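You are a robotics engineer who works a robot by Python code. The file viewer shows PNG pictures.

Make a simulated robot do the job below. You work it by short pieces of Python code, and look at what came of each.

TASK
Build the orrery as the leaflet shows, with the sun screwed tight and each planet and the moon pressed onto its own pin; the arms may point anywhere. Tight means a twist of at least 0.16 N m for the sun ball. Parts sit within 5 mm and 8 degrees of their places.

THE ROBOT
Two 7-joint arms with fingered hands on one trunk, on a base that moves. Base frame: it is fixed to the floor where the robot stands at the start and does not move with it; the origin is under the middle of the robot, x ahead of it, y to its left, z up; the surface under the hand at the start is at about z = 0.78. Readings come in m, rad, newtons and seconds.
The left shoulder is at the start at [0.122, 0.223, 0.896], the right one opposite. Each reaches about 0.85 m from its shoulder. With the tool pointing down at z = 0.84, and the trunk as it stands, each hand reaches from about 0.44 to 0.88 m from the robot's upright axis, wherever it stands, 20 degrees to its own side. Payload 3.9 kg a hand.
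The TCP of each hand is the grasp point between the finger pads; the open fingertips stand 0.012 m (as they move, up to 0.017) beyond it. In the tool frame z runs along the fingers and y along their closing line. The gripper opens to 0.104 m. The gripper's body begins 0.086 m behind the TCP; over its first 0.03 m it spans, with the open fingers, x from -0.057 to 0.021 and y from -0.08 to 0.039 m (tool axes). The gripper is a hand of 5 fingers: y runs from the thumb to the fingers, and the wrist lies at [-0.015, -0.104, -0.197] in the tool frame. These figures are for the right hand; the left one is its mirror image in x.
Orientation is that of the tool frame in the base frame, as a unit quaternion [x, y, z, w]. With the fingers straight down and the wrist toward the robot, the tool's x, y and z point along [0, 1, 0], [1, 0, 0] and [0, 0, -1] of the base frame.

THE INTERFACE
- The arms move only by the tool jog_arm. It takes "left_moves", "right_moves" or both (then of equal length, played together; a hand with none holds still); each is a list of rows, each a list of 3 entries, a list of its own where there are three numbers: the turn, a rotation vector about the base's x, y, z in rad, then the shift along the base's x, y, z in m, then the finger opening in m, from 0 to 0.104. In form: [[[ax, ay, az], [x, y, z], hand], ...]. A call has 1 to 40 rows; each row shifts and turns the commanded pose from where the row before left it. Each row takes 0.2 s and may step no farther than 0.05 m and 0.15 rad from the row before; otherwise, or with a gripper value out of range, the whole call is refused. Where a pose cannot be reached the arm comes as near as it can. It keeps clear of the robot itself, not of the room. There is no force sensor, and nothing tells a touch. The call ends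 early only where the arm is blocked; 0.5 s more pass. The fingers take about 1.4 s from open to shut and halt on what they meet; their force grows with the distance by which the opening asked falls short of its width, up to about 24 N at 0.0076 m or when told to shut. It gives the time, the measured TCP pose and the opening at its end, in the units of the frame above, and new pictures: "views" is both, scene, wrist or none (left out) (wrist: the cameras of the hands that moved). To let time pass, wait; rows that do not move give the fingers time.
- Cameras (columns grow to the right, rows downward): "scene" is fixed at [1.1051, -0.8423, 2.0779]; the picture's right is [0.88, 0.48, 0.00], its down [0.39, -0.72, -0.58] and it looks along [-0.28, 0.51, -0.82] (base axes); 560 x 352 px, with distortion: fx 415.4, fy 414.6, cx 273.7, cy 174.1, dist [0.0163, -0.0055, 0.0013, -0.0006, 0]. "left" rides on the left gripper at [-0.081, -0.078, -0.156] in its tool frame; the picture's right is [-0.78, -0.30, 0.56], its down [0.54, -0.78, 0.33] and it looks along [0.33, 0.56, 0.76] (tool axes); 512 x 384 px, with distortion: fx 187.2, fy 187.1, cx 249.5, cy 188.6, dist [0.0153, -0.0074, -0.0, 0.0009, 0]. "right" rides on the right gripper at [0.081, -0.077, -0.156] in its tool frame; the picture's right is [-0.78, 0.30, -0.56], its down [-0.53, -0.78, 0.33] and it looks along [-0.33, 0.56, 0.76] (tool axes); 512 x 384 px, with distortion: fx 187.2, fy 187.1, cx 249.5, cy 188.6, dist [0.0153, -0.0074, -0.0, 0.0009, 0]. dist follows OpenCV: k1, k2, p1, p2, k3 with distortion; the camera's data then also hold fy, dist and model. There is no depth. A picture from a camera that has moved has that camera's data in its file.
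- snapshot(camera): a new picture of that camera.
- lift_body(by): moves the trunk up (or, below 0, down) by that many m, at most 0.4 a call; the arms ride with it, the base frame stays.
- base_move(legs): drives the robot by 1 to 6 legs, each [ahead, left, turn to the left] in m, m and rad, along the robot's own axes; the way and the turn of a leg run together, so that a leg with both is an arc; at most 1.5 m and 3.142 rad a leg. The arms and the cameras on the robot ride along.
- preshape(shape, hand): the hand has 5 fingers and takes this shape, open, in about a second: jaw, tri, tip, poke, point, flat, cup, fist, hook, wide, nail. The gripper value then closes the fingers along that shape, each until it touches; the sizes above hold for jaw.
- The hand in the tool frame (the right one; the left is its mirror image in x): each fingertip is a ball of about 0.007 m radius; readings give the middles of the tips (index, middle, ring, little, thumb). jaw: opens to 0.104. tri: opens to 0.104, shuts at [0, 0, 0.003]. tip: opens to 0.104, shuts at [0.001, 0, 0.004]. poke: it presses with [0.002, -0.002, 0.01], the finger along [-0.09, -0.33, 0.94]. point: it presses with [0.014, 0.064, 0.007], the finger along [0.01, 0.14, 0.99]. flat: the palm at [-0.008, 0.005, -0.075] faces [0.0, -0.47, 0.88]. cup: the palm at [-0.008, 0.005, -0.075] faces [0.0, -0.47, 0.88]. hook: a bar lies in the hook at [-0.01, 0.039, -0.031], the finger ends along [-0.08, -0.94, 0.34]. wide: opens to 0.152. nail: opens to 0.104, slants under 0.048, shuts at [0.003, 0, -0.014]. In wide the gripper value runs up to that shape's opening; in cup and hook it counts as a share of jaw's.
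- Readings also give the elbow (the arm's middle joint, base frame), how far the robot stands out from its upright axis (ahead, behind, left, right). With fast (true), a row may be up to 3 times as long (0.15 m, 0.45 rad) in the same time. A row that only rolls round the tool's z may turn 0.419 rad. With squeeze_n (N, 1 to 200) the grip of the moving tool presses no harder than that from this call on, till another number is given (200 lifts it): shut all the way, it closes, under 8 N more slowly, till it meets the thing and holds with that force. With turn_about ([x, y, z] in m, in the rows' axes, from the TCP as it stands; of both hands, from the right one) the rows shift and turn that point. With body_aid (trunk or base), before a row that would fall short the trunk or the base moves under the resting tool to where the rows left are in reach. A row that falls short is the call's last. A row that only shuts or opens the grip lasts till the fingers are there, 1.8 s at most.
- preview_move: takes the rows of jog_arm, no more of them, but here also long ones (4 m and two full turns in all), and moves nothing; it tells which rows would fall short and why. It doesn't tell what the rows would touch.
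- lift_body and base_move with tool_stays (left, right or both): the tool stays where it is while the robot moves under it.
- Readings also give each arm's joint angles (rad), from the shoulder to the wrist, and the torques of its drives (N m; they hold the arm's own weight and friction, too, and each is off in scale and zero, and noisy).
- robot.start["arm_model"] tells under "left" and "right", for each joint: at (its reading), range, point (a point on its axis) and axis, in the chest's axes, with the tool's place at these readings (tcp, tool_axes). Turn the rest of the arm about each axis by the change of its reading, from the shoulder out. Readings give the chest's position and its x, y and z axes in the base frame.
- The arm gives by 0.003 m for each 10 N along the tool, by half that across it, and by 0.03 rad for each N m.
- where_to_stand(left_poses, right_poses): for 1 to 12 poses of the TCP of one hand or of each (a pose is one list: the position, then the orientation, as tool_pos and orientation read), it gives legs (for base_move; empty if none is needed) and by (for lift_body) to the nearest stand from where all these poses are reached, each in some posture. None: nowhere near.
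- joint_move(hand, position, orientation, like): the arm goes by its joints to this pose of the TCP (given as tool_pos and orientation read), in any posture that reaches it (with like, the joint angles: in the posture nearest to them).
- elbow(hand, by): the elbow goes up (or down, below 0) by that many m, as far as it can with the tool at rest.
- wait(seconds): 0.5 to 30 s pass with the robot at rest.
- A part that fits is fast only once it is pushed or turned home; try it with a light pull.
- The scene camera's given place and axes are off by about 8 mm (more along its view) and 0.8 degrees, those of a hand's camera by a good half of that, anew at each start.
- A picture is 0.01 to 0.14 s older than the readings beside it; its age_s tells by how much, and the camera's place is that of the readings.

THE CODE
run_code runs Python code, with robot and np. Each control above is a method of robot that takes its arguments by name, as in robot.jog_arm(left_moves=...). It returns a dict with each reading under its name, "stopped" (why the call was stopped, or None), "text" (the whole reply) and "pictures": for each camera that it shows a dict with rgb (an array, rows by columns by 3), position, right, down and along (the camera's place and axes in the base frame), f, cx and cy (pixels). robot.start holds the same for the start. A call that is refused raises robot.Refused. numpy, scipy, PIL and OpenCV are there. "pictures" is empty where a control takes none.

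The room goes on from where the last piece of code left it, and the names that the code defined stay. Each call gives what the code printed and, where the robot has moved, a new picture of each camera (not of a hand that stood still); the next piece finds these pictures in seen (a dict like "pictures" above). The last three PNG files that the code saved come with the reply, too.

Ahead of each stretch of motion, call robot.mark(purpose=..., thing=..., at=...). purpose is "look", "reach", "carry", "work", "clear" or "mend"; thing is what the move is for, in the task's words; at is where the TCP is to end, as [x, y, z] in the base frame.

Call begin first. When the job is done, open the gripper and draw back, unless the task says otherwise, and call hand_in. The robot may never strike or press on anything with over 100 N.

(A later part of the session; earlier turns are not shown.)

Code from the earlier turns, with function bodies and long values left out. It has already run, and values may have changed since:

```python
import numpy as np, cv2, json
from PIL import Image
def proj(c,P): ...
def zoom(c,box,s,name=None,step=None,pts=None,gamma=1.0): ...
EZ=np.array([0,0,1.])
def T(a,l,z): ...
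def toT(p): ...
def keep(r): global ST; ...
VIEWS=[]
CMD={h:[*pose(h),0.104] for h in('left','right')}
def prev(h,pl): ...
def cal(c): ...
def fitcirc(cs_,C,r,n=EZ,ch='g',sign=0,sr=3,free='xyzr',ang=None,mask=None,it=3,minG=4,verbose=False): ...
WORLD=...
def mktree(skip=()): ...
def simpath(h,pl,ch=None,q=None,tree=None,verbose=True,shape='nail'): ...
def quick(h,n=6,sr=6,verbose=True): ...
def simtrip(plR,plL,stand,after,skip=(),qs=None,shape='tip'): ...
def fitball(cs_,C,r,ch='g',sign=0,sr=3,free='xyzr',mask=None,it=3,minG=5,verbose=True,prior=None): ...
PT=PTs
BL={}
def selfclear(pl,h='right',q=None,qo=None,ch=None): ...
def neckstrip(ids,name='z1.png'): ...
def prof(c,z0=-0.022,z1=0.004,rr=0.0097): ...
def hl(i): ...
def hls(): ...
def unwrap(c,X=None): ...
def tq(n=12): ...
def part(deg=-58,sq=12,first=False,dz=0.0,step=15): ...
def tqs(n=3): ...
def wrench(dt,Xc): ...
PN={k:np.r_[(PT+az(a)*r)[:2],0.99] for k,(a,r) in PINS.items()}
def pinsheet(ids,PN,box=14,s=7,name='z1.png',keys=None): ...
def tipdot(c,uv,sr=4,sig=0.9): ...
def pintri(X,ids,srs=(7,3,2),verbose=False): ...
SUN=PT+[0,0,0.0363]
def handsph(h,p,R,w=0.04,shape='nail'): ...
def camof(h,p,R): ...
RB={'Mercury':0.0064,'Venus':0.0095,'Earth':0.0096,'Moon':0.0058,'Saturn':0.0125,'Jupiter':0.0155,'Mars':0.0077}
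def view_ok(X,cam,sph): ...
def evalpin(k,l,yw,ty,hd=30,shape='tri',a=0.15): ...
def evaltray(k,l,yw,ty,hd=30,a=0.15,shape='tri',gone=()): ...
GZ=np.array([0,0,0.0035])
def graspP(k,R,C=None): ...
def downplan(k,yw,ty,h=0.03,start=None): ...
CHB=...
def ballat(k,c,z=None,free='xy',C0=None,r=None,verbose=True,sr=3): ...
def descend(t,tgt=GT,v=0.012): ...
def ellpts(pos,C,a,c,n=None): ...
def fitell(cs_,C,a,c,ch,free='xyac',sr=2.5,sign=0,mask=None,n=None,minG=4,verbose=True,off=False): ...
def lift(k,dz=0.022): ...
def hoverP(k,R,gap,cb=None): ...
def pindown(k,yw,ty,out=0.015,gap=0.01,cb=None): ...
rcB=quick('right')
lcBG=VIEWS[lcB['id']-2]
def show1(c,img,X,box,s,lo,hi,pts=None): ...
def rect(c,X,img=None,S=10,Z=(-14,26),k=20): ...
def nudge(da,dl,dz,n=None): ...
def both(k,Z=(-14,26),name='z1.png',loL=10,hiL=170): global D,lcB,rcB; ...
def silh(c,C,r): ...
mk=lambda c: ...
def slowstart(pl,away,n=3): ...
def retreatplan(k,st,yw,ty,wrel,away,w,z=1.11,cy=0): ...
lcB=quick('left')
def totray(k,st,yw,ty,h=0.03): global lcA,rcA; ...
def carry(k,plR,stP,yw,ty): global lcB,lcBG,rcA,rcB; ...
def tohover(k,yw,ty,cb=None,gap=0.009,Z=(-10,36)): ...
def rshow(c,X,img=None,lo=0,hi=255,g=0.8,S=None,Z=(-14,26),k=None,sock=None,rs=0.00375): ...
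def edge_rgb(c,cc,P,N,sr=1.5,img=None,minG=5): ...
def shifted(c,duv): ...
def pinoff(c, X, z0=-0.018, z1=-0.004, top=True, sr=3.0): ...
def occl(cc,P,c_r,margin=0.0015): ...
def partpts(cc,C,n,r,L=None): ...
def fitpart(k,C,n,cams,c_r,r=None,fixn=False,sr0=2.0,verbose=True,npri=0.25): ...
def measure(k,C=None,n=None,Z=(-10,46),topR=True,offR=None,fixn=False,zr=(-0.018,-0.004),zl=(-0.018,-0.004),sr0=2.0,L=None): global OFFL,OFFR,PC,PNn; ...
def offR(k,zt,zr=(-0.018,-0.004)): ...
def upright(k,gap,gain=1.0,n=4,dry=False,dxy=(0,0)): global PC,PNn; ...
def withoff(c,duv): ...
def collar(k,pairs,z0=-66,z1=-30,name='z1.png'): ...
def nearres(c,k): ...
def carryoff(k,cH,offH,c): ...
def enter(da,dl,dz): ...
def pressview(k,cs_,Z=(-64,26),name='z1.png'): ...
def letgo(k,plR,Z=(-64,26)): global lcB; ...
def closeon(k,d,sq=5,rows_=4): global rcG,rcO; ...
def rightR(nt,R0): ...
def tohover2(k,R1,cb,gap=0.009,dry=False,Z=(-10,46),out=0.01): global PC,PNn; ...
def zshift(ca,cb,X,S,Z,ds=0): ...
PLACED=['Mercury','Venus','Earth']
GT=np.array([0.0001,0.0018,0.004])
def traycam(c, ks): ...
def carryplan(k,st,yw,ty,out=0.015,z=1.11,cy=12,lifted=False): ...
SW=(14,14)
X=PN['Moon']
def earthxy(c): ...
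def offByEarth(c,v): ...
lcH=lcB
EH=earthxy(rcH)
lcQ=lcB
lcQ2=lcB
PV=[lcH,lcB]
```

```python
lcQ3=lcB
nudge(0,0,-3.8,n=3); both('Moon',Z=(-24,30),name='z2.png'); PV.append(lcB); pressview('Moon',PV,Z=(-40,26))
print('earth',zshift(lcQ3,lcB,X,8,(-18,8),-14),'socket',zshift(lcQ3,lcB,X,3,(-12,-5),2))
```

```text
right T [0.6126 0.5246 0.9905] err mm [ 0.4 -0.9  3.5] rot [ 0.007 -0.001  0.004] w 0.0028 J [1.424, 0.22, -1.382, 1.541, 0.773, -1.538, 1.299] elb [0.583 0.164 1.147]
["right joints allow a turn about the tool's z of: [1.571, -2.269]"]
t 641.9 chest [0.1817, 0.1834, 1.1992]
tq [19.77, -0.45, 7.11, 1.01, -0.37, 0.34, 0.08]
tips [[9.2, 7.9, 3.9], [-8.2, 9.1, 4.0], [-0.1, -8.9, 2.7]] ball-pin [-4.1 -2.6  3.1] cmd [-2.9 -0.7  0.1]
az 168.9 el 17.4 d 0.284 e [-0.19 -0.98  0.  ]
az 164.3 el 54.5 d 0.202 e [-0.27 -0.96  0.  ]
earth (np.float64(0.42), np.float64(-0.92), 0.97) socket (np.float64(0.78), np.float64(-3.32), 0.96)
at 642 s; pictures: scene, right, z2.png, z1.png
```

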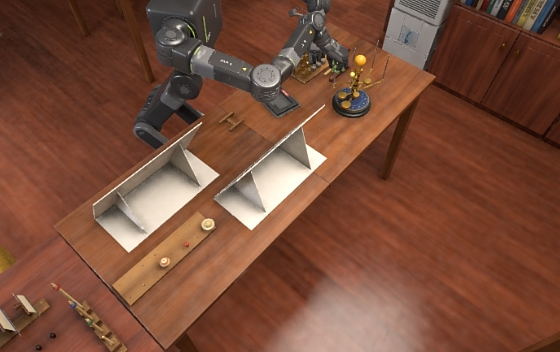

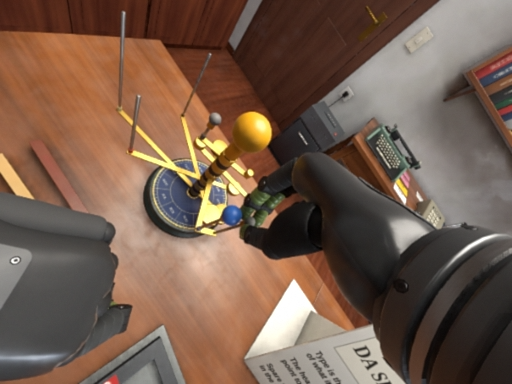

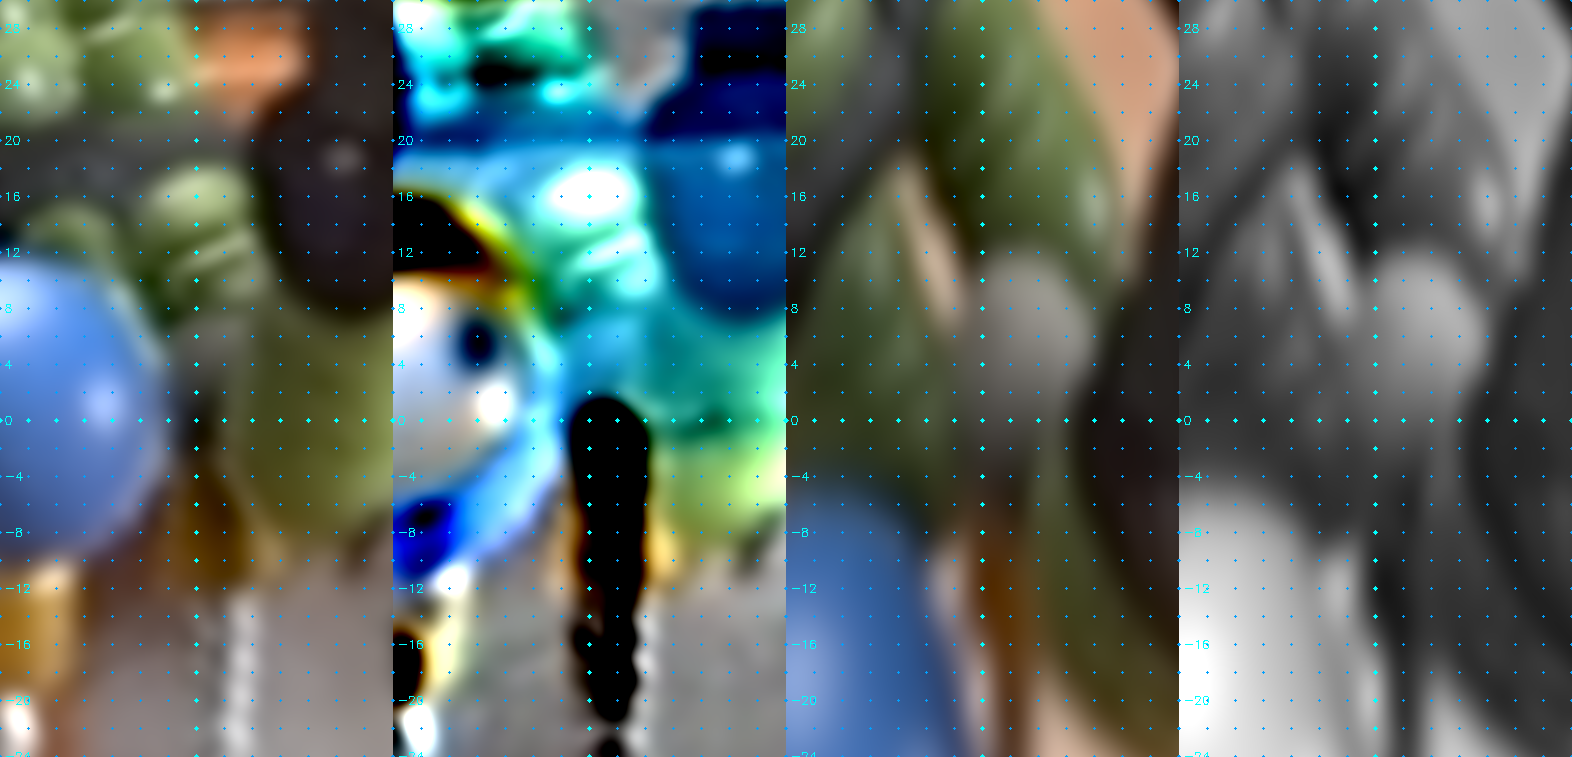

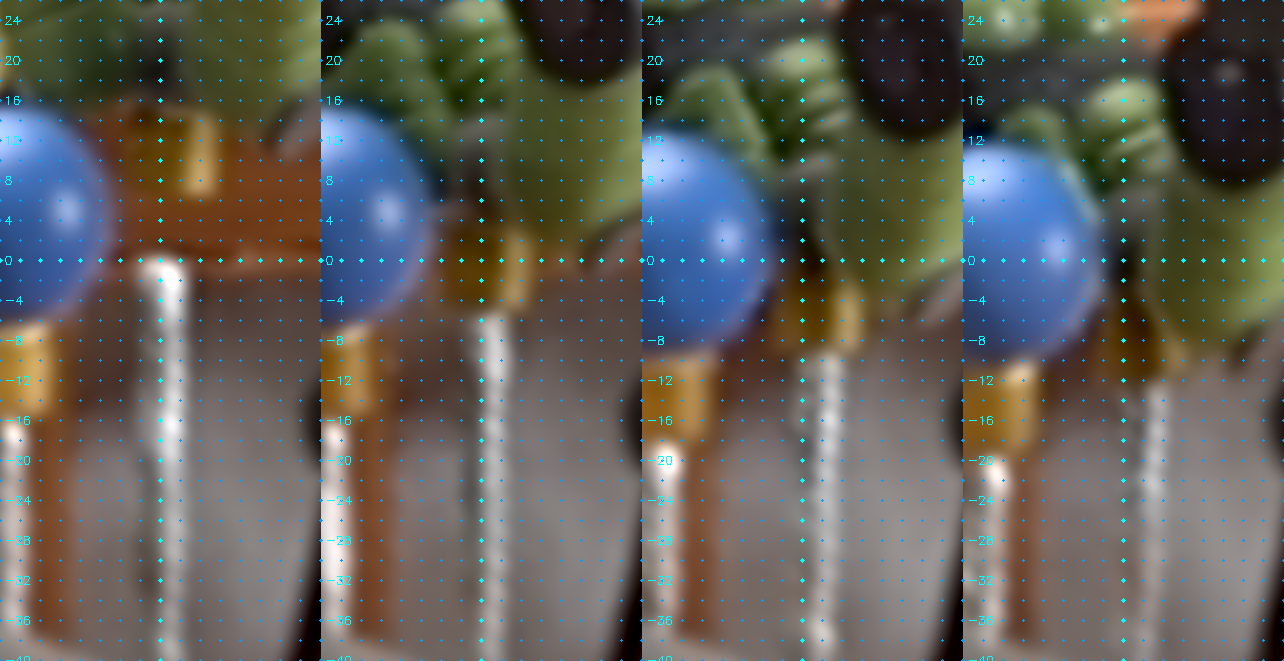

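```python
print(PLACED,RB,CHB,GZ,GT,SW)
print(BL)
print({k:np.round(toT(v),4) for k,v in PN.items()})
print(list(WORLD.keys()))
print(CMD['right'])
print({k:v for k,v in ST.items() if k not in('text','pictures')})
print(len(PV))
print([(k,np.asarray(v).shape if not isinstance(v,(tuple,list)) else len(v)) for k,v in WORLD.items()])
```

```text
['Mercury', 'Venus', 'Earth'] {'Mercury': 0.0065, 'Venus': 0.0095, 'Earth': 0.0095, 'Moon': 0.0058, 'Saturn': 0.0125, 'Jupiter': 0.0155, 'Mars': 0.0077} {'Mercury': (-1, 0, 1), 'Moon': (-0.6, 0, 1), 'Earth': (-1, 0, 1), 'Venus': (-0.8, 1, 0), 'Mars': (0.7, -1, 0), 'Jupiter': 'g', 'Saturn': 'g'} [0.     0.     0.0035] [0.0001 0.0018 0.004 ] (14, 14)
{'saturn': (array([ 0.5834, -0.3545,  0.8105]), 0.0125), 'mercury': (array([ 0.5718, -0.4036,  0.8039]), np.float64(0.00637590215243613)), 'mars': (array([ 0.5616, -0.4467,  0.8043]), np.float64(0.007727619990599946)), 'venus': (array([ 0.5506, -0.4906,  0.8065]), np.float64(0.009526855301985689)), 'jupiter': (array([ 0.5403, -0.5339,  0.8128]), 0.0155), 'earth': (array([ 0.5301, -0.5775,  0.807 ]), np.float64(0.009607507551163942)), 'moon': (array([ 0.5189, -0.6207,  0.803 ]), np.float64(0.005762835835192908)), 'sun': (array([ 0.5068, -0.6724,  0.8383]), 0.022)}
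{'Saturn': array([0.6309, 0.7845, 0.9838]), 'Jupiter': array([0.7149, 0.7353, 0.9838]), 'Mars': array([0.5896, 0.685 , 0.9838]), 'Earth': array([0.5989, 0.544 , 0.9834]), 'Moon': array([0.6151, 0.5263, 0.9834]), 'Venus': array([0.6824, 0.5421, 0.9838]), 'Mercury': array([0.6483, 0.6402, 0.9838])}
['stands', 'A', 'post', 'base', 'chase', 'type', 'saturn', 'mars', 'jupiter', 'rest', 'C', 'pegs', 'E', 'D', 'B', 'rack', 'sticks', 'F', 'sun', 'pinSaturn', 'pinJupiter', 'pinMars', 'pinEarth', 'pinMoon', 'pinVenus', 'pinMercury', 'bMercury', 'bVenus', 'bEarth']
[array([0.718 , 0.3681, 0.987 ]), array([[-0.2504,  0.9681,  0.    ],
       [ 0.9681,  0.2504,  0.    ],
       [ 0.    ,  0.    , -1.    ]]), 0.0]
{'stopped': None, 'clock': 641.9, 'left_tool_pos': [0.5802, 0.4502, 0.9112], 'left_orientation': [0.977, 0.215, -0.002, 0.003], 'left_width': 0.03, 'left_shape': 'nail', 'left_fingertips': [[-0.0031, 0.0222, -0.0146], [0.0092, -0.0042, -0.0468], [0.0258, -0.007, -0.0553], [0.0357, -0.0073, -0.0617], [-0.002, -0.0224, -0.0147]], 'left_joint angles': [1.271, 0.883, -1.421, 1.77, 1.747, -0.976, -0.688], 'left_joint torques': [13.62, 1.43, 7.01, 1.34, 0.46, 0.66, 0.03], 'left_elbow': [0.2864, 0.7, 1.1295], 'right_tool_pos': [0.7181, 0.3671, 0.9905], 'right_orientation': [0.611, 0.792, 0.003, -0.002], 'right_width': 0.0028, 'right_shape': 'tri', 'right_fingertips': [[0.0092, 0.0079, 0.0039], [-0.0082, 0.0091, 0.004], [-0.025, -0.0058, -0.0625], [-0.0364, -0.006, -0.0691], [-0.0001, -0.0089, 0.0027]], 'right_joint angles': [1.424, 0.22, -1.382, 1.541, 0.773, -1.538, 1.299], 'right_joint torques': [19.77, -0.45, 7.11, 1.01, -0.37, 0.34, 0.08], 'right_elbow': [0.6051, 0.0234, 1.1472], "right joints allow a turn about the tool's z of": [1.571, -2.269], 'trunk travel left (down, up)':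 [-0.314, 0.077], 'robot x, y, heading': [0.2015, 0.1923, 0.292], 'stands out': [0.594, 0.359, 0.536, 0.34], 'chest position': [0.1817, 0.1834, 1.1992], 'chest axes': [[0.9564, 0.2912, -0.0239], [-0.2913, 0.9566, -0.0009], [0.0226, 0.0079, 0.9997]]}
4
[('stands', (10044, 3)), ('A', (73, 3)), ('post', (57, 3)), ('base', (2642, 3)), ('chase', (759, 3)), ('type', (1189, 3)), ('saturn', (324, 3)), ('mars', (60, 3)), ('jupiter', (300, 3)), ('rest', (556, 3)), ('C', (74, 3)), ('pegs', (14, 3)), ('E', (74, 3)), ('D', (90, 3)), ('B', (77, 3)), ('rack', (60, 3)), ('sticks', (120, 3)), ('F', (80, 3)), ('sun', (664, 3)), ('pinSaturn', (60, 3)), ('pinJupiter', (60, 3)), ('pinMars', (60, 3)), ('pinEarth', (60, 3)), ('pinMoon', (60, 3)), ('pinVenus', (60, 3)), ('pinMercury', (60, 3)), ('bMercury', (150, 3)), ('bVenus', (150, 3)), ('bEarth', (300, 3))]
at 642 s; pictures: none, as the robot has not moved
```

```python
pressview('Moon',[lcBG]+PV[-3:],Z=(-30,20))
```

```text
at 642 s; pictures: z1.png
```

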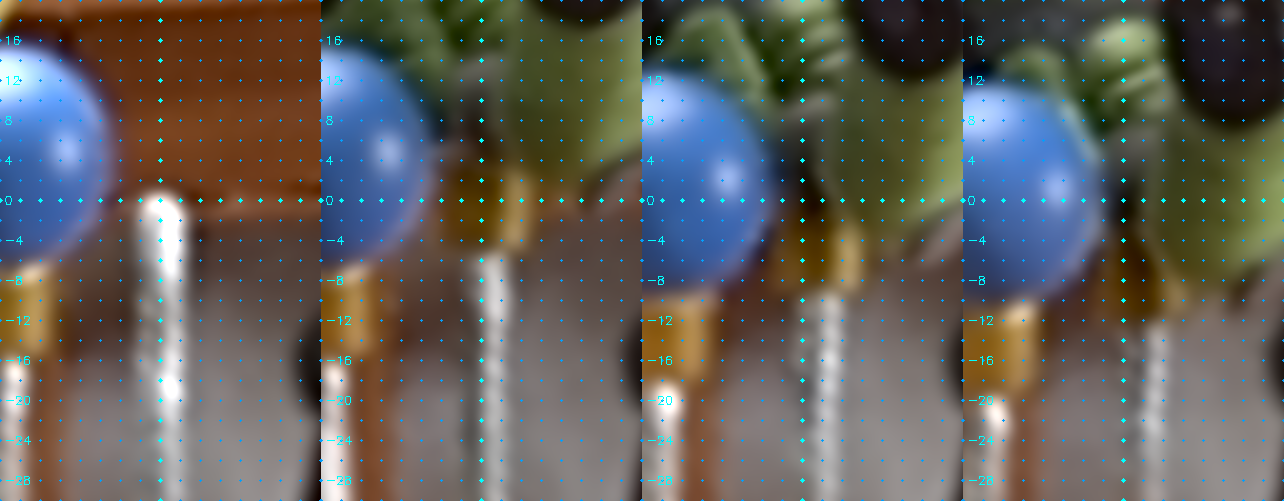

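```python
robot.mark(purpose='work',thing='Moon',at=[float(x) for x in CMD['right'][0]+[0,0,0.0085]])
lcP=PV[-1]
nudge(0.8,0.3,8.5,4); lcB=quick('left',verbose=False); PV.append(lcB)
pressview('Moon',[lcBG]+PV[-3:],Z=(-30,20))
X=PN['Moon']
print('Earth ball',zshift(lcBG,lcB,X,6,(-4,12),-12),'Earth socket',zshift(lcBG,lcB,X,4,(-20,-8),-14))
print('vs pressed: Earth',zshift(lcP,lcB,X,6,(-8,8),-10),'moon socket',zshift(lcP,lcB,X,5,(-16,-6),2))
```

```text
right T [0.6142 0.5264 0.995 ] err mm [ 1.2  0.6 -0.5] rot [0.005 0.004 0.001] w 0.0024 J [1.433, 0.22, -1.374, 1.538, 0.78, -1.546, 1.29] elb [0.58  0.163 1.152]
["right joints allow a turn about the tool's z of: [1.571, -2.269]"]
t 643.0 chest [0.1828, 0.186, 1.1997]
tq [23.93, -1.04, 9.85, 2.08, -0.37, 0.02, 0.03]
Earth ball (np.float64(-0.27), np.float64(1.27), 0.94) Earth socket (np.float64(0.38), np.float64(1.12), 0.97)
vs pressed: Earth (np.float64(-2.42), np.float64(4.82), 0.96) moon socket (np.float64(-2.08), np.float64(5.08), 0.9)
at 643 s; pictures: scene, right, z1.png
```

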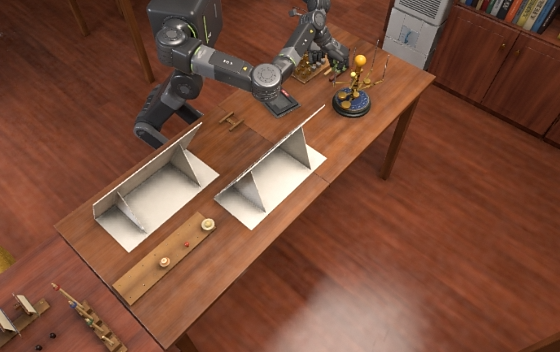

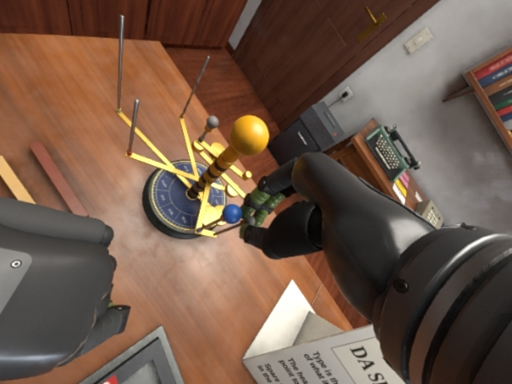

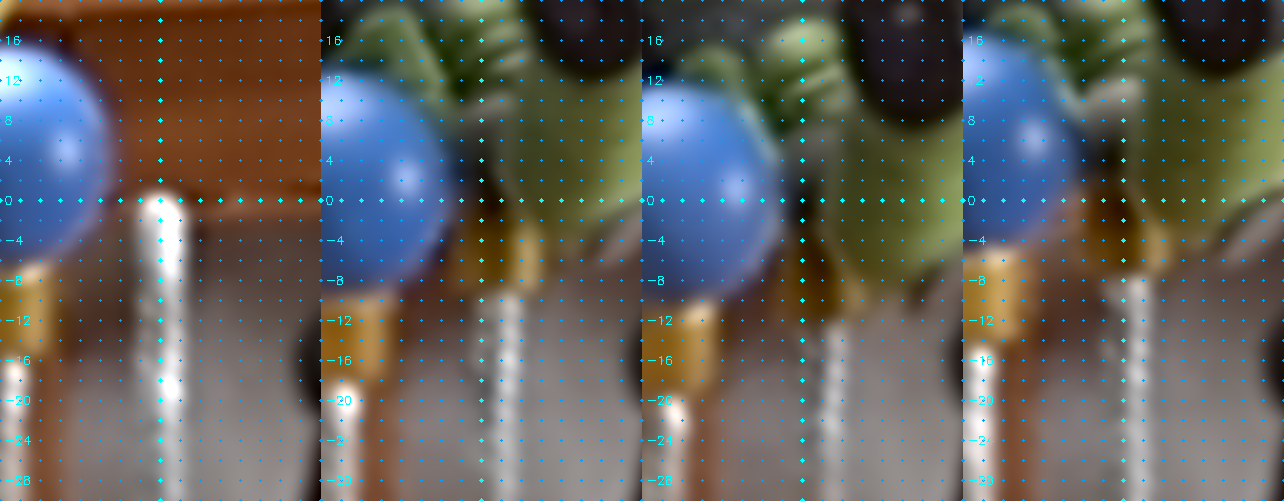

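```python
C=BL['saturn'][0]; cand=[]
for c in VIEWS:
    if c['cam']=='scene' or 'position' not in c: continue
    cc=cal(c); uv=proj(cc,C); v=toT(cc['position']-C); d=np.linalg.norm(v)
    if 10<uv[0]<500 and 10<uv[1]<374 and d<0.45: cand.append((c['id'],c['cam'],round(d,3),int(np.degrees(np.arctan2(v[1],v[0]))%360),int(np.degrees(np.arcsin(v[2]/d))),np.round(uv).tolist(),'dv' in c))
for x in cand: print(x)
```

```text
(1, 'right', np.float64(0.445), 166, 53, [233.0, 189.0], True)
(42, 'right', np.float64(0.26), 222, 53, [254.0, 233.0], True)
(43, 'right', np.float64(0.217), 231, 42, [293.0, 244.0], True)
(44, 'right', np.float64(0.216), 232, 42, [293.0, 243.0], True)
(45, 'right', np.float64(0.236), 231, 47, [278.0, 246.0], False)
(46, 'right', np.float64(0.236), 231, 47, [278.0, 246.0], False)
(77, 'right', np.float64(0.273), 238, 39, [283.0, 183.0], True)
(78, 'right', np.float64(0.256), 238, 35, [296.0, 176.0], True)
(79, 'right', np.float64(0.257), 238, 35, [296.0, 176.0], True)
(104, 'right', np.float64(0.31), 235, 35, [276.0, 145.0], True)
(105, 'right', np.float64(0.294), 235, 30, [290.0, 133.0], True)
(137, 'right', np.float64(0.348), 241, 31, [284.0, 130.0], True)
(138, 'right', np.float64(0.331), 241, 26, [296.0, 118.0], False)
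(148, 'right', np.float64(0.397), 110, 21, [237.0, 16.0], True)
(150, 'right', np.float64(0.396), 110, 20, [238.0, 14.0], True)
(151, 'right', np.float64(0.419), 109, 25, [229.0, 38.0], True)
(163, 'right', np.float64(0.386), 246, 28, [251.0, 75.0], True)
(164, 'right', np.float64(0.375), 246, 23, [264.0, 57.0], True)
(195, 'right', np.float64(0.448), 144, 71, [131.0, 246.0], False)
(288, 'right', np.float64(0.44), 150, 76, [115.0, 226.0], True)
(289, 'right', np.float64(0.191), 137, 55, [200.0, 199.0], False)
(291, 'right', np.float64(0.167), 137, 50, [217.0, 194.0], False)
(293, 'right', np.float64(0.166), 138, 50, [216.0, 193.0], False)
(295, 'right', np.float64(0.183), 137, 54, [203.0, 198.0], False)
(319, 'right', np.float64(0.24), 223, 51, [158.0, 124.0], False)
(321, 'right', np.float64(0.213), 223, 48, [162.0, 110.0], False)
(323, 'right', np.float64(0.214), 223, 47, [163.0, 107.0], False)
at 643 s; pictures: none, as the robot has not moved
```

```python
ims=[]
for i in (43,78,105,150,164,291,289,321):
    c=VIEWS[i]; cc=cal(c); uv=proj(cc,C); d=np.linalg.norm(cc['position']-C); b=int(0.036/d*187*1.25)
    im=zoom(c,(uv[0]-b,uv[1]-b,uv[0]+b,uv[1]+b),10,None,None,gamma=0.8,pts=uv); im=cv2.resize(im,(380,380),interpolation=cv2.INTER_AREA); cv2.putText(im,str(i),(5,20),0,0.6,(0,255,255),1); ims.append(im)
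Image.fromarray(np.vstack([np.hstack(ims[:4]),np.hstack(ims[4:])])).save('z1.png')
```

```text
at 643 s; pictures: z1.png
```

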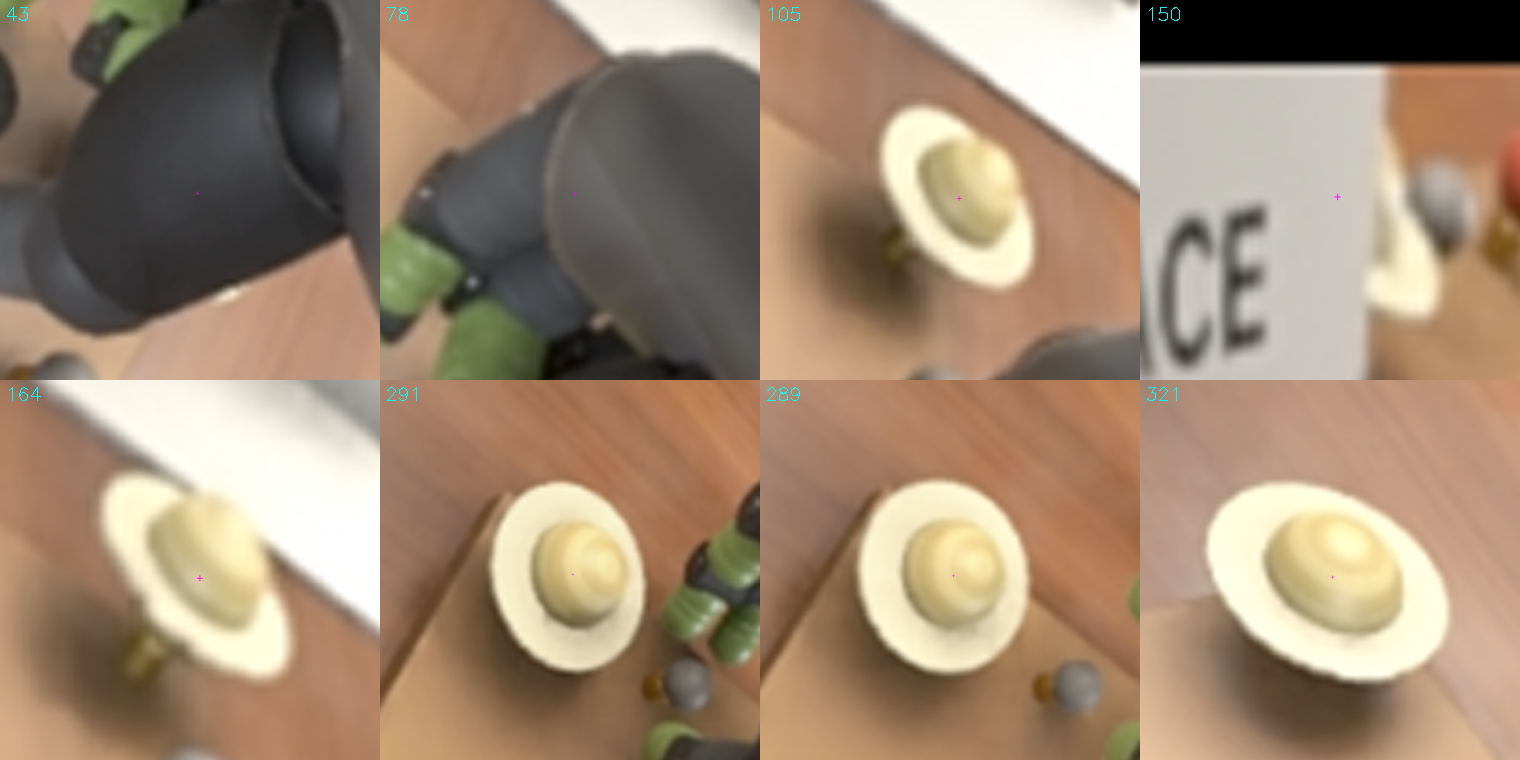

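```python
ids=(104,105,137,163,164,289,291,293,295,319,321,323)
Cs,rr,nn=fitcirc([VIEWS[i] for i in ids],C,0.024,ch=(0,0,1),sign=-1,free='xyzr',verbose=True)
Cs2,rr2,nn2=fitcirc([VIEWS[i] for i in ids],Cs,rr,ch=(0,0,1),sign=-1,free='xyzrab',verbose=True)
for i in ids:
    c=VIEWS[i]; x,r_,n_=fitcirc([c],Cs,rr,ch=(0,0,1),sign=-1,free='xyr'); print(i,toT(x),round(r_,4))
    try:
        X,rb=fitball([c],x,0.0135,ch=(-0.7,0,1),sr=2,free='xyr',verbose=True)
    except Exception as e: print(e)
for i in (289,291,293,295): traycam(VIEWS[i],['Mars','Venus','Jupiter'])
for i in (319,321,323): traycam(VIEWS[i],['Mars','Jupiter'])
```

```text
circ [ 0.65   -0.209   0.8109] r 0.0220 tilt [0. 0.] n [72, 72, 72, 72, 65, 72, 72, 72, 72, 70, 72, 72] med 0.38
circ [ 0.65   -0.2089  0.811 ] r 0.0219 tilt [-0.0147 -0.0198] n [72, 72, 72, 72, 65, 72, 72, 72, 72, 70, 72, 72] med 0.31
104 [ 0.6502 -0.2076  0.8109] 0.0222
ball [ 0.6489 -0.2094  0.8109] r 0.0129 n [71] med 0.33
105 [ 0.65   -0.2082  0.8109] 0.0221
ball [ 0.6494 -0.2094  0.8109] r 0.0125 n [68] med 0.23
137 [ 0.6498 -0.2085  0.8109] 0.0222
ball [ 0.6493 -0.2095  0.8109] r 0.0126 n [72] med 0.25
163 [ 0.65   -0.2089  0.8109] 0.0222
ball [ 0.6498 -0.2095  0.8109] r 0.0123 n [69] med 0.32
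164 [ 0.6496 -0.209   0.8109] 0.022
ball [ 0.6508 -0.2068  0.8109] r 0.0119 n [72] med 0.31
289 [ 0.6497 -0.2077  0.8109] 0.0219
code63:9: RuntimeWarning: invalid value encountered in sqrt
  return circ(x[:3]-v*x[3]**2/d,x[3]*np.sqrt(1-x[3]**2/d**2),v)
ball [ 0.6501 -0.2078  0.8109] r 0.0123 n [72] med 0.25
291 [ 0.6501 -0.209   0.8109] 0.0219
ball [ 0.6504 -0.2092  0.8109] r 0.0121 n [66] med 0.33
293 [ 0.6509 -0.2097  0.8109] 0.022
ball [ 0.6509 -0.2096  0.8109] r 0.0124 n [60] med 0.20
295 [ 0.6502 -0.2079  0.8109] 0.0218
ball [ 0.6505 -0.208   0.8109] r 0.0122 n [72] med 0.26
319 [ 0.6508 -0.2103  0.8109] 0.0219
ball [ 0.6511 -0.2101  0.8109] r 0.0123 n [72] med 0.28
321 [ 0.65   -0.2094  0.8109] 0.0218
ball [ 0.6494 -0.2099  0.8109] r 0.0126 n [72] med 0.19
323 [ 0.6509 -0.2095  0.8109] 0.0219
ball [ 0.6518 -0.2089  0.8109] r 0.0117 n [72] med 0.28
tcp by balls: shift [ 4.1 -8.  -4.6] res [ 1.28 -1.55 -1.08  0.78 -0.36  0.98]
tcp by balls: shift [ 1.3 -3.2 -2.6] res [ 0.04 -0.16  0.3  -0.22 -0.38  0.42]
tcp by balls: shift [ 1.4 -4.  -3.3] res [ 0.17 -0.44  0.21  0.19 -0.43  0.33]
tcp by balls: shift [-0.2  0.1  0.4] res [-0.17 -0.14  0.61 -0.04 -0.46  0.21]
tcp by balls: shift [-4.5  2.1  6.6] res [-0.06  0.05  0.06 -0.05]
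tcp by balls: shift [-5.4  0.8  6.8] res [ 0.62 -0.51 -0.62  0.51]
tcp by balls: shift [-1.6  1.5  2. ] res [-0.32  0.26  0.32 -0.26]
at 643 s; pictures: none, as the robot has not moved
```

```python
for c in VIEWS:
    if c['cam']=='right' and c.get('shape')=='tri' and c['w']>0.022: print(c['id'],c['w'],np.round(1000*c['tips'][[0,1,4]],1).tolist())
A=lcBG['rgb']; B=lcP['rgb']
Image.fromarray(np.hstack([zoom(lcBG,(130,40,400,340),3,None,20),zoom(lcP,(130,40,400,340),3,None,20)])).save('z1.png')
```

```text
215 0.0968 [[7.8, 58.0, 3.2], [-8.9, 55.6, 4.2], [0.4, -58.2, 2.6]]
216 0.0688 [[9.3, 41.4, 4.3], [-9.2, 40.2, 3.8], [-0.3, -42.4, 3.4]]
217 0.0349 [[8.3, 22.7, 3.1], [-9.7, 24.6, 4.4], [0.5, -26.9, 3.1]]
218 0.0342 [[8.1, 23.4, 3.7], [-9.1, 23.0, 4.0], [0.7, -27.1, 2.7]]
219 0.0342 [[9.3, 23.8, 3.9], [-8.0, 23.0, 4.0], [0.7, -27.1, 2.7]]
220 0.0348 [[8.2, 23.1, 3.7], [-8.4, 23.2, 3.2], [0.2, -27.3, 2.8]]
222 0.0341 [[8.8, 22.1, 4.7], [-8.4, 23.2, 3.2], [0.0, -27.0, 2.5]]
224 0.0341 [[8.8, 22.1, 4.7], [-8.4, 23.2, 3.2], [0.0, -27.0, 2.5]]
226 0.034 [[8.8, 22.1, 4.7], [-8.4, 23.2, 3.2], [1.8, -27.3, 2.9]]
228 0.0341 [[8.8, 22.1, 4.7], [-8.8, 22.3, 3.1], [1.8, -27.3, 2.9]]
230 0.0341 [[8.8, 22.1, 4.7], [-9.9, 23.5, 3.3], [1.8, -27.3, 2.9]]
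232 0.0341 [[8.8, 22.1, 4.7], [-9.9, 23.5, 3.3], [1.8, -27.3, 2.9]]
234 0.0349 [[7.7, 21.9, 3.4], [-8.3, 22.9, 3.6], [-1.6, -27.7, 2.9]]
236 0.035 [[7.9, 23.2, 4.0], [-8.3, 22.9, 3.6], [0.3, -26.1, 2.9]]
238 0.0348 [[7.9, 22.3, 3.9], [-8.3, 22.9, 3.6], [0.3, -26.1, 2.9]]
240 0.0348 [[9.4, 22.9, 3.0], [-8.7, 23.6, 3.4], [0.3, -26.1, 2.9]]
242 0.0346 [[9.4, 22.9, 3.0], [-9.1, 22.7, 3.9], [0.3, -26.1, 2.9]]
244 0.0568 [[8.8, 36.0, 4.0], [-9.0, 35.9, 4.4], [-0.3, -36.5, 3.3]]
246 0.0329 [[9.2, 23.3, 2.9], [-11.5, 22.1, 4.2], [-2.0, -25.9, 3.0]]
248 0.0591 [[8.5, 37.9, 5.2], [-9.1, 37.4, 3.9], [1.0, -38.2, 2.5]]
250 0.0319 [[8.0, 22.1, 2.4], [-9.4, 21.0, 3.7], [-1.0, -27.2, 3.6]]
252 0.0603 [[8.7, 36.8, 3.6], [-9.3, 36.5, 3.8], [0.2, -39.1, 3.4]]
254 0.0323 [[9.2, 21.3, 3.9], [-8.6, 23.2, 3.6], [-0.9, -24.8, 3.0]]
256 0.0595 [[8.9, 37.0, 4.9], [-9.3, 37.2, 4.2], [-0.6, -39.2, 2.4]]
258 0.0321 [[8.9, 21.0, 4.2], [-9.1, 21.7, 4.4], [-0.4, -26.0, 3.4]]
260 0.0603 [[9.1, 37.2, 3.6], [-9.3, 36.8, 3.9], [0.1, -37.4, 3.1]]
262 0.0309 [[10.0, 22.3, 4.1], [-8.6, 21.3, 3.9], [-0.1, -25.4, 3.5]]
264 0.0604 [[9.3, 36.6, 4.2], [-8.1, 36.6, 3.9], [-0.6, -38.1, 3.1]]
266 0.0299 [[9.1, 20.1, 3.3], [-10.2, 19.7, 4.3], [-1.1, -26.5, 3.1]]
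268 0.0599 [[8.8, 37.5, 4.0], [-9.0, 38.1, 3.7], [-0.3, -37.2, 3.0]]
270 0.0321 [[8.4, 19.6, 4.3], [-9.2, 21.9, 3.6], [1.2, -27.3, 3.1]]
272 0.06 [[8.5, 36.7, 4.0], [-8.7, 36.6, 4.9], [-0.6, -37.7, 2.4]]
274 0.0302 [[8.1, 20.2, 4.8], [-8.6, 20.7, 5.2], [-1.7, -26.9, 2.8]]
276 0.0292 [[7.9, 16.2, 2.7], [-8.7, 22.0, 3.4], [6.0, -21.8, 1.7]]
278 0.0288 [[7.9, 14.3, 3.1], [-9.8, 22.3, 3.1], [2.6, -22.1, 2.4]]
280 0.0623 [[9.1, 39.7, 4.2], [-9.4, 38.3, 3.5], [0.2, -38.5, 3.3]]
282 0.0309 [[9.2, 19.8, 4.4], [-8.7, 20.0, 2.8], [-4.0, -26.8, 2.4]]
284 0.0301 [[8.7, 19.8, 2.2], [-8.7, 20.0, 2.8], [-5.1, -26.9, 1.7]]
287 0.0221 [[7.5, 18.7, 4.7], [-9.4, 18.3, 3.3], [-0.5, -18.0, 3.2]]
288 0.0221 [[7.5, 18.7, 4.7], [-8.5, 19.2, 4.3], [0.2, -20.1, 2.2]]
289 0.0221 [[7.5, 18.7, 4.7], [-8.5, 19.2, 4.3], [0.2, -20.1, 2.2]]
291 0.0221 [[7.5, 18.7, 4.7], [-8.5, 19.2, 4.3], [0.2, -20.1, 2.2]]
318 0.029 [[8.8, 22.0, 4.3], [-7.6, 22.3, 3.8], [0.0, -23.1, 3.4]]
319 0.029 [[8.8, 22.0, 4.3], [-7.6, 22.3, 3.8], [0.0, -23.1, 3.4]]
321 0.029 [[8.8, 22.0, 4.3], [-7.6, 22.3, 3.8], [0.0, -23.1, 3.4]]
342 0.0291 [[10.0, 20.6, 4.5], [-9.1, 21.9, 4.0], [0.0, -23.5, 3.0]]
343 0.0291 [[10.0, 20.6, 4.5], [-9.1, 21.9, 4.0], [0.0, -23.5, 3.0]]
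345 0.0291 [[10.0, 20.6, 4.5], [-9.1, 21.9, 4.0], [0.0, -23.5, 3.0]]
347 0.0269 [[8.9, 20.9, 3.1], [-8.9, 21.8, 4.9], [0.5, -21.0, 2.6]]
at 643 s; pictures: z1.png
```

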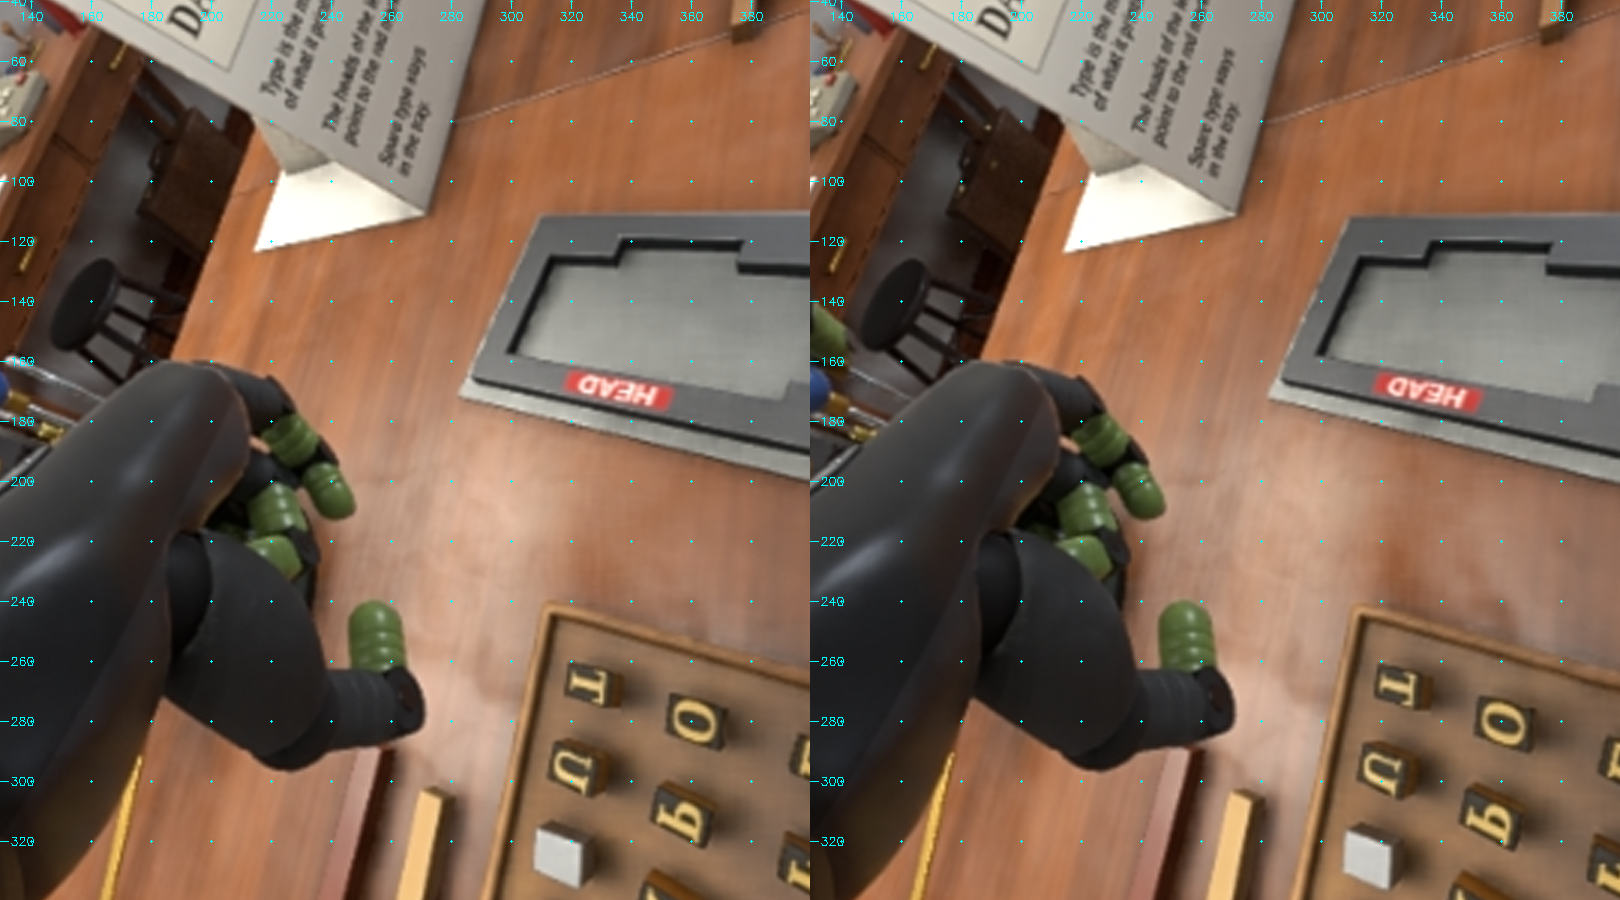

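```python
Image.fromarray(np.hstack([zoom(lcBG,(20,100,200,300),4,None,20,gamma=0.8),zoom(lcP,(20,100,200,300),4,None,20,gamma=0.8)])).save('z1.png')
for k in PN: print(k,np.round(proj(cal(lcBG),PN[k])))
print('sun',np.round(proj(cal(lcBG),SUN)))
for nm,X,S,Z in (('sun',SUN,24,(-24,10)),('post',PT,10,(-40,0)),('Mercury',PN['Mercury'],8,(-20,14)),('Mars',PN['Mars'],6,(-14,6)),('Earth',PN['Earth'],10,(-20,10))):
    print(nm,zshift(lcBG,lcP,X,S,Z),zshift(lcBG,lcB,X,S,Z))
```

```text
Saturn [ 25. 390.]
Jupiter [ 38. 304.]
Mars [ 77. 304.]
Earth [131. 172.]
Moon [132. 159.]
Venus [108. 170.]
Mercury [ 83. 244.]
sun [ 66. 207.]
sun (np.float64(0.22), np.float64(0.53), 0.86) (np.float64(0.28), np.float64(0.53), 0.87)
post (np.float64(1.08), np.float64(0.33), 0.92) (np.float64(0.92), np.float64(-0.03), 0.92)
Mercury (np.float64(0.67), np.float64(0.88), 0.99) (np.float64(0.33), np.float64(0.53), 0.99)
Mars (np.float64(1.08), np.float64(0.42), 1.0) (np.float64(0.88), np.float64(0.33), 1.0)
Earth (np.float64(1.53), np.float64(-2.97), 0.8) (np.float64(0.42), np.float64(0.92), 0.87)
at 643 s; pictures: z1.png
```

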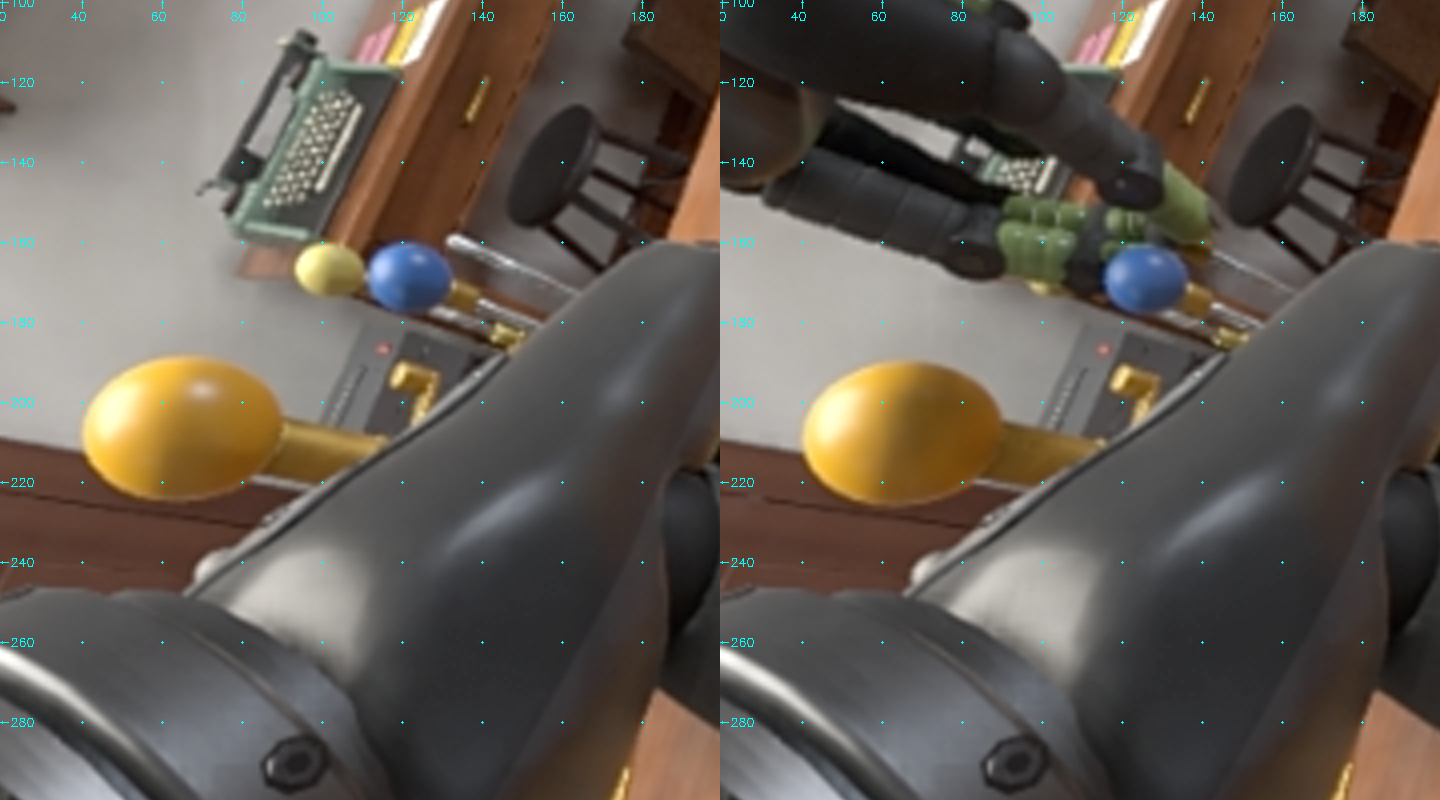

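```python
PLACED.append('Moon'); 
sp=np.random.default_rng(0).normal(size=(150,3)); sp/=np.linalg.norm(sp,axis=1)[:,None]
WORLD['bMoon']=PN['Moon']+[0,0,RB['Moon']]+sp*RB['Moon']; OT=mktree()
SAT=T(0.650,-0.209,0.8105); BL['saturn']=(SAT,0.022)
for l in (-0.10,-0.16,-0.222):
    for yw in (0,15,30,45): evaltray('Saturn',l,yw,0)
print()
for l in (0.50,0.54):
    for yw in (45,60,75,90,100): evalpin('Saturn',l,yw,0)
```

```text
Saturn l -0.1 yaw 0 ty 0 ik 0.0000 lim 0.35 j4 {'upper': 37, 'fore': 11, 'wrist': 22, 'tips': 40, 'curl': 57, 'roll': 59} Lclear 131 [ 0.89  1.26 -1.48  2.16  0.37 -1.25  1.74]
Saturn l -0.1 yaw 15 ty 0 ik 0.0000 lim 0.36 j4 {'upper': 54, 'fore': 12, 'wrist': 29, 'tips': 33} Lclear 131 [ 0.89  1.34 -1.5   2.15  0.36 -1.01  1.52]
Saturn l -0.1 yaw 30 ty 0 ik 0.0000 lim 0.40 j4 {'fore': 18, 'wrist': 42, 'tips': 29, 'cam': 58} Lclear 131 [ 0.91  1.4  -1.51  2.11  0.43 -0.76  1.24]
Saturn l -0.1 yaw 45 ty 0 ik 0.0000 lim 0.46 j4 {'fore': 27, 'tips': 30, 'body': 58, 'cam': 54} Lclear 131 [ 0.92  1.43 -1.52  2.05  0.65 -0.55  0.84]
Saturn l -0.16 yaw 0 ty 0 ik 0.0000 lim 0.41 j4 {'upper': 22, 'fore': 20, 'wrist': 22, 'tips': 40, 'curl': 57, 'roll': 59} Lclear 123 [ 0.93  1.07 -1.46  2.1   0.39 -1.39  1.74]
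Saturn l -0.16 yaw 15 ty 0 ik 0.0000 lim 0.40 j4 {'upper': 37, 'fore': 19, 'wrist': 29, 'tips': 33} Lclear 123 [ 0.9   1.16 -1.44  2.11  0.39 -1.17  1.51]
Saturn l -0.16 yaw 30 ty 0 ik 0.0000 lim 0.43 j4 {'upper': 51, 'fore': 22, 'wrist': 42, 'tips': 29, 'cam': 58} Lclear 123 [ 0.88  1.22 -1.42  2.09  0.45 -0.93  1.24]
Saturn l -0.16 yaw 45 ty 0 ik 0.0000 lim 0.48 j4 {'fore': 29, 'tips': 30, 'body': 58, 'cam': 54} Lclear 123 [ 0.88  1.27 -1.41  2.04  0.62 -0.72  0.88]
Saturn l -0.222 yaw 0 ty 0 ik 0.0000 lim 0.51 j4 {'upper': 19, 'fore': 29, 'wrist': 22, 'tips': 40, 'curl': 57, 'roll': 59} Lclear 112 [ 0.99  0.88 -1.48  2.    0.42 -1.49  1.76]
Saturn l -0.222 yaw 15 ty 0 ik 0.0000 lim 0.49 j4 {'upper': 34, 'fore': 30, 'wrist': 29, 'tips': 33} Lclear 112 [ 0.96  0.96 -1.45  2.03  0.41 -1.28  1.52]
Saturn l -0.222 yaw 30 ty 0 ik 0.0000 lim 0.49 j4 {'upper': 48, 'fore': 31, 'wrist': 42, 'tips': 29, 'cam': 58} Lclear 112 [ 0.93  1.03 -1.41  2.02  0.46 -1.06  1.25]
Saturn l -0.222 yaw 45 ty 0 ik 0.0000 lim 0.53 j4 {'upper': 57, 'fore': 38, 'tips': 30, 'body': 58, 'cam': 54} Lclear 112 [ 0.9   1.08 -1.37  1.98  0.6  -0.86  0.92]

Saturn l 0.5 yaw 45 ty 0 ik 0.0000 lim 0.66 {} self 108 | L az 168 el 16 d 0.30 uv [128. 154.] stereo 42 vis L 15.4 R 6.9 Lclear 112
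Saturn l 0.5 yaw 60 ty 0 ik 0.0000 lim 0.76 {} self 113 | L az 168 el 16 d 0.30 uv [128. 154.] stereo 46 vis L 17.9 R 6.9 Lclear 112
Saturn l 0.5 yaw 75 ty 0 ik 0.0000 lim 0.78 {} self 106 | L az 168 el 16 d 0.30 uv [128. 154.] stereo 51 vis L 17.1 R 6.9 Lclear 112
Saturn l 0.5 yaw 90 ty 0 ik 0.0000 lim 0.76 {} self 100 | L az 168 el 16 d 0.30 uv [128. 154.] stereo 58 vis L 14.2 R 6.9 Lclear 112
Saturn l 0.5 yaw 100 ty 0 ik 0.0000 lim 0.73 {} self 96 | L az 168 el 16 d 0.30 uv [128. 154.] stereo 63 vis L 12.0 R 6.9 Lclear 112
Saturn l 0.54 yaw 45 ty 0 ik 0.0000 lim 0.64 {} self 135 | L az 160 el 16 d 0.31 uv [140. 129.] stereo 44 vis L 16.8 R 6.9 Lclear 128
Saturn l 0.54 yaw 60 ty 0 ik 0.0000 lim 0.78 {} self 129 | L az 160 el 16 d 0.31 uv [140. 129.] stereo 49 vis L 18.3 R 6.9 Lclear 128
Saturn l 0.54 yaw 75 ty 0 ik 0.0000 lim 0.87 {} self 122 | L az 160 el 16 d 0.31 uv [140. 129.] stereo 55 vis L 15.9 R 6.9 Lclear 128
Saturn l 0.54 yaw 90 ty 0 ik 0.0000 lim 0.87 {} self 116 | L az 160 el 16 d 0.31 uv [140. 129.] stereo 63 vis L 12.7 R 6.9 Lclear 128
Saturn l 0.54 yaw 100 ty 0 ik 0.0000 lim 0.84 {} self 112 | L az 160 el 16 d 0.31 uv [140. 129.] stereo 68 vis L 10.4 R 6.9 Lclear 128
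at 643 s; pictures: none, as the robot has not moved
```

```python
k='Saturn'; st=(0.15,-0.20,30); yw=40; ty=0
plR=retreatplan(k,st,yw,ty,0.017,EZ*0.048,0.056,cy=10)
prev('right',plR); selfclear(plR)
simpath('right',plR[:8],tree=mktree(('bMoon','pinMoon')),shape='tri')
_=simtrip(plR[5:],None,st,{'right':downplan(k,yw,ty,0.0)},skip=('saturn',),shape='tri')
for p,R,w in plR: print(np.round(toT(p),3),round(w,3))
```

```text
every row is in reach
self (0.069, 'cam', 'wrist', array([0.61, 0.53, 1.  ]))
sim right 8 err 0.0000 lim 0.32(j6) tips:6 curl:43 thenar:56 body:64 [ 1.57  0.43 -1.22  1.74  0.98 -1.69  1.17] [0.603 0.103 1.198]
sim right 10 err 0.0001 lim 0.32(j6) tips:57 [ 1.43  1.17 -1.    2.02  1.4  -1.4   0.48] [ 0.551 -0.132  1.187]
drive right upper:90 tips:78 curl:96 tcp [ 0.675 -0.209  1.11 ]
drive left curl:71 body:71 tcp [0.458 0.138 0.912]
sim right 9 err 0.0000 lim 0.39(j4) upper:53 fore:28 wrist:52 tips:38 curl:62 thenar:74 body:58 cam:40 [ 0.83  1.13 -1.31  2.02  0.54 -0.89  1.  ] [ 0.524 -0.574  1.095]
[0.613 0.526 0.995] 0.017
[0.613 0.526 1.   ] 0.017
[0.613 0.526 1.012] 0.017
[0.613 0.526 1.031] 0.017
[0.614 0.523 1.046] 0.017
[0.617 0.508 1.069] 0.017
[0.623 0.48  1.089] 0.017
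[0.629 0.448 1.1  ] 0.02
[0.637 0.413 1.102] 0.026
[0.644 0.378 1.104] 0.031
[0.652 0.343 1.105] 0.037
[0.659 0.308 1.107] 0.043
[0.666 0.273 1.108] 0.049
[0.673 0.243 1.109] 0.053
[0.676 0.227 1.11 ] 0.056
at 643 s; pictures: scene
```

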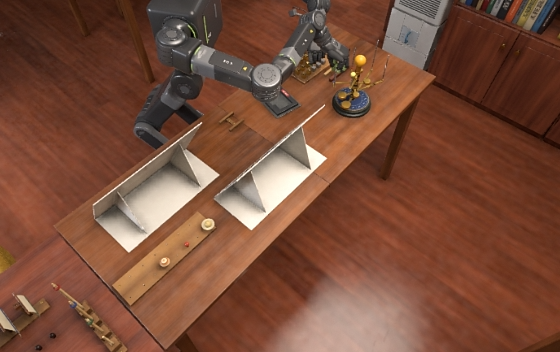

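```python
letgo('Moon',plR,Z=(-30,26))
X=PN['Moon']; print('Earth',zshift(lcBG,lcB,X,6,(-4,12),-12))
Image.fromarray(np.hstack([rshow(c,X,None,10,220,S=22,Z=(-30,26),k=12) for c in (lcBG,lcB)])).save('z3.png')
```

```text
right T [0.6786 0.2259 1.1118] err mm [ 2.5 -1.4  1.8] rot [0.005 0.006 0.001] w 0.0551 J [1.412, 1.164, -0.984, 2.018, 1.395, -1.405, 0.476] elb [ 0.557 -0.134  1.188]
["right joints allow a turn about the tool's z of: [2.793, -3.142]"]
t 647.4 chest [0.1802, 0.1826, 1.2025]
Earth (np.float64(0.72), np.float64(-0.03), 0.99)
at 647 s; pictures: scene, right, z3.png
```

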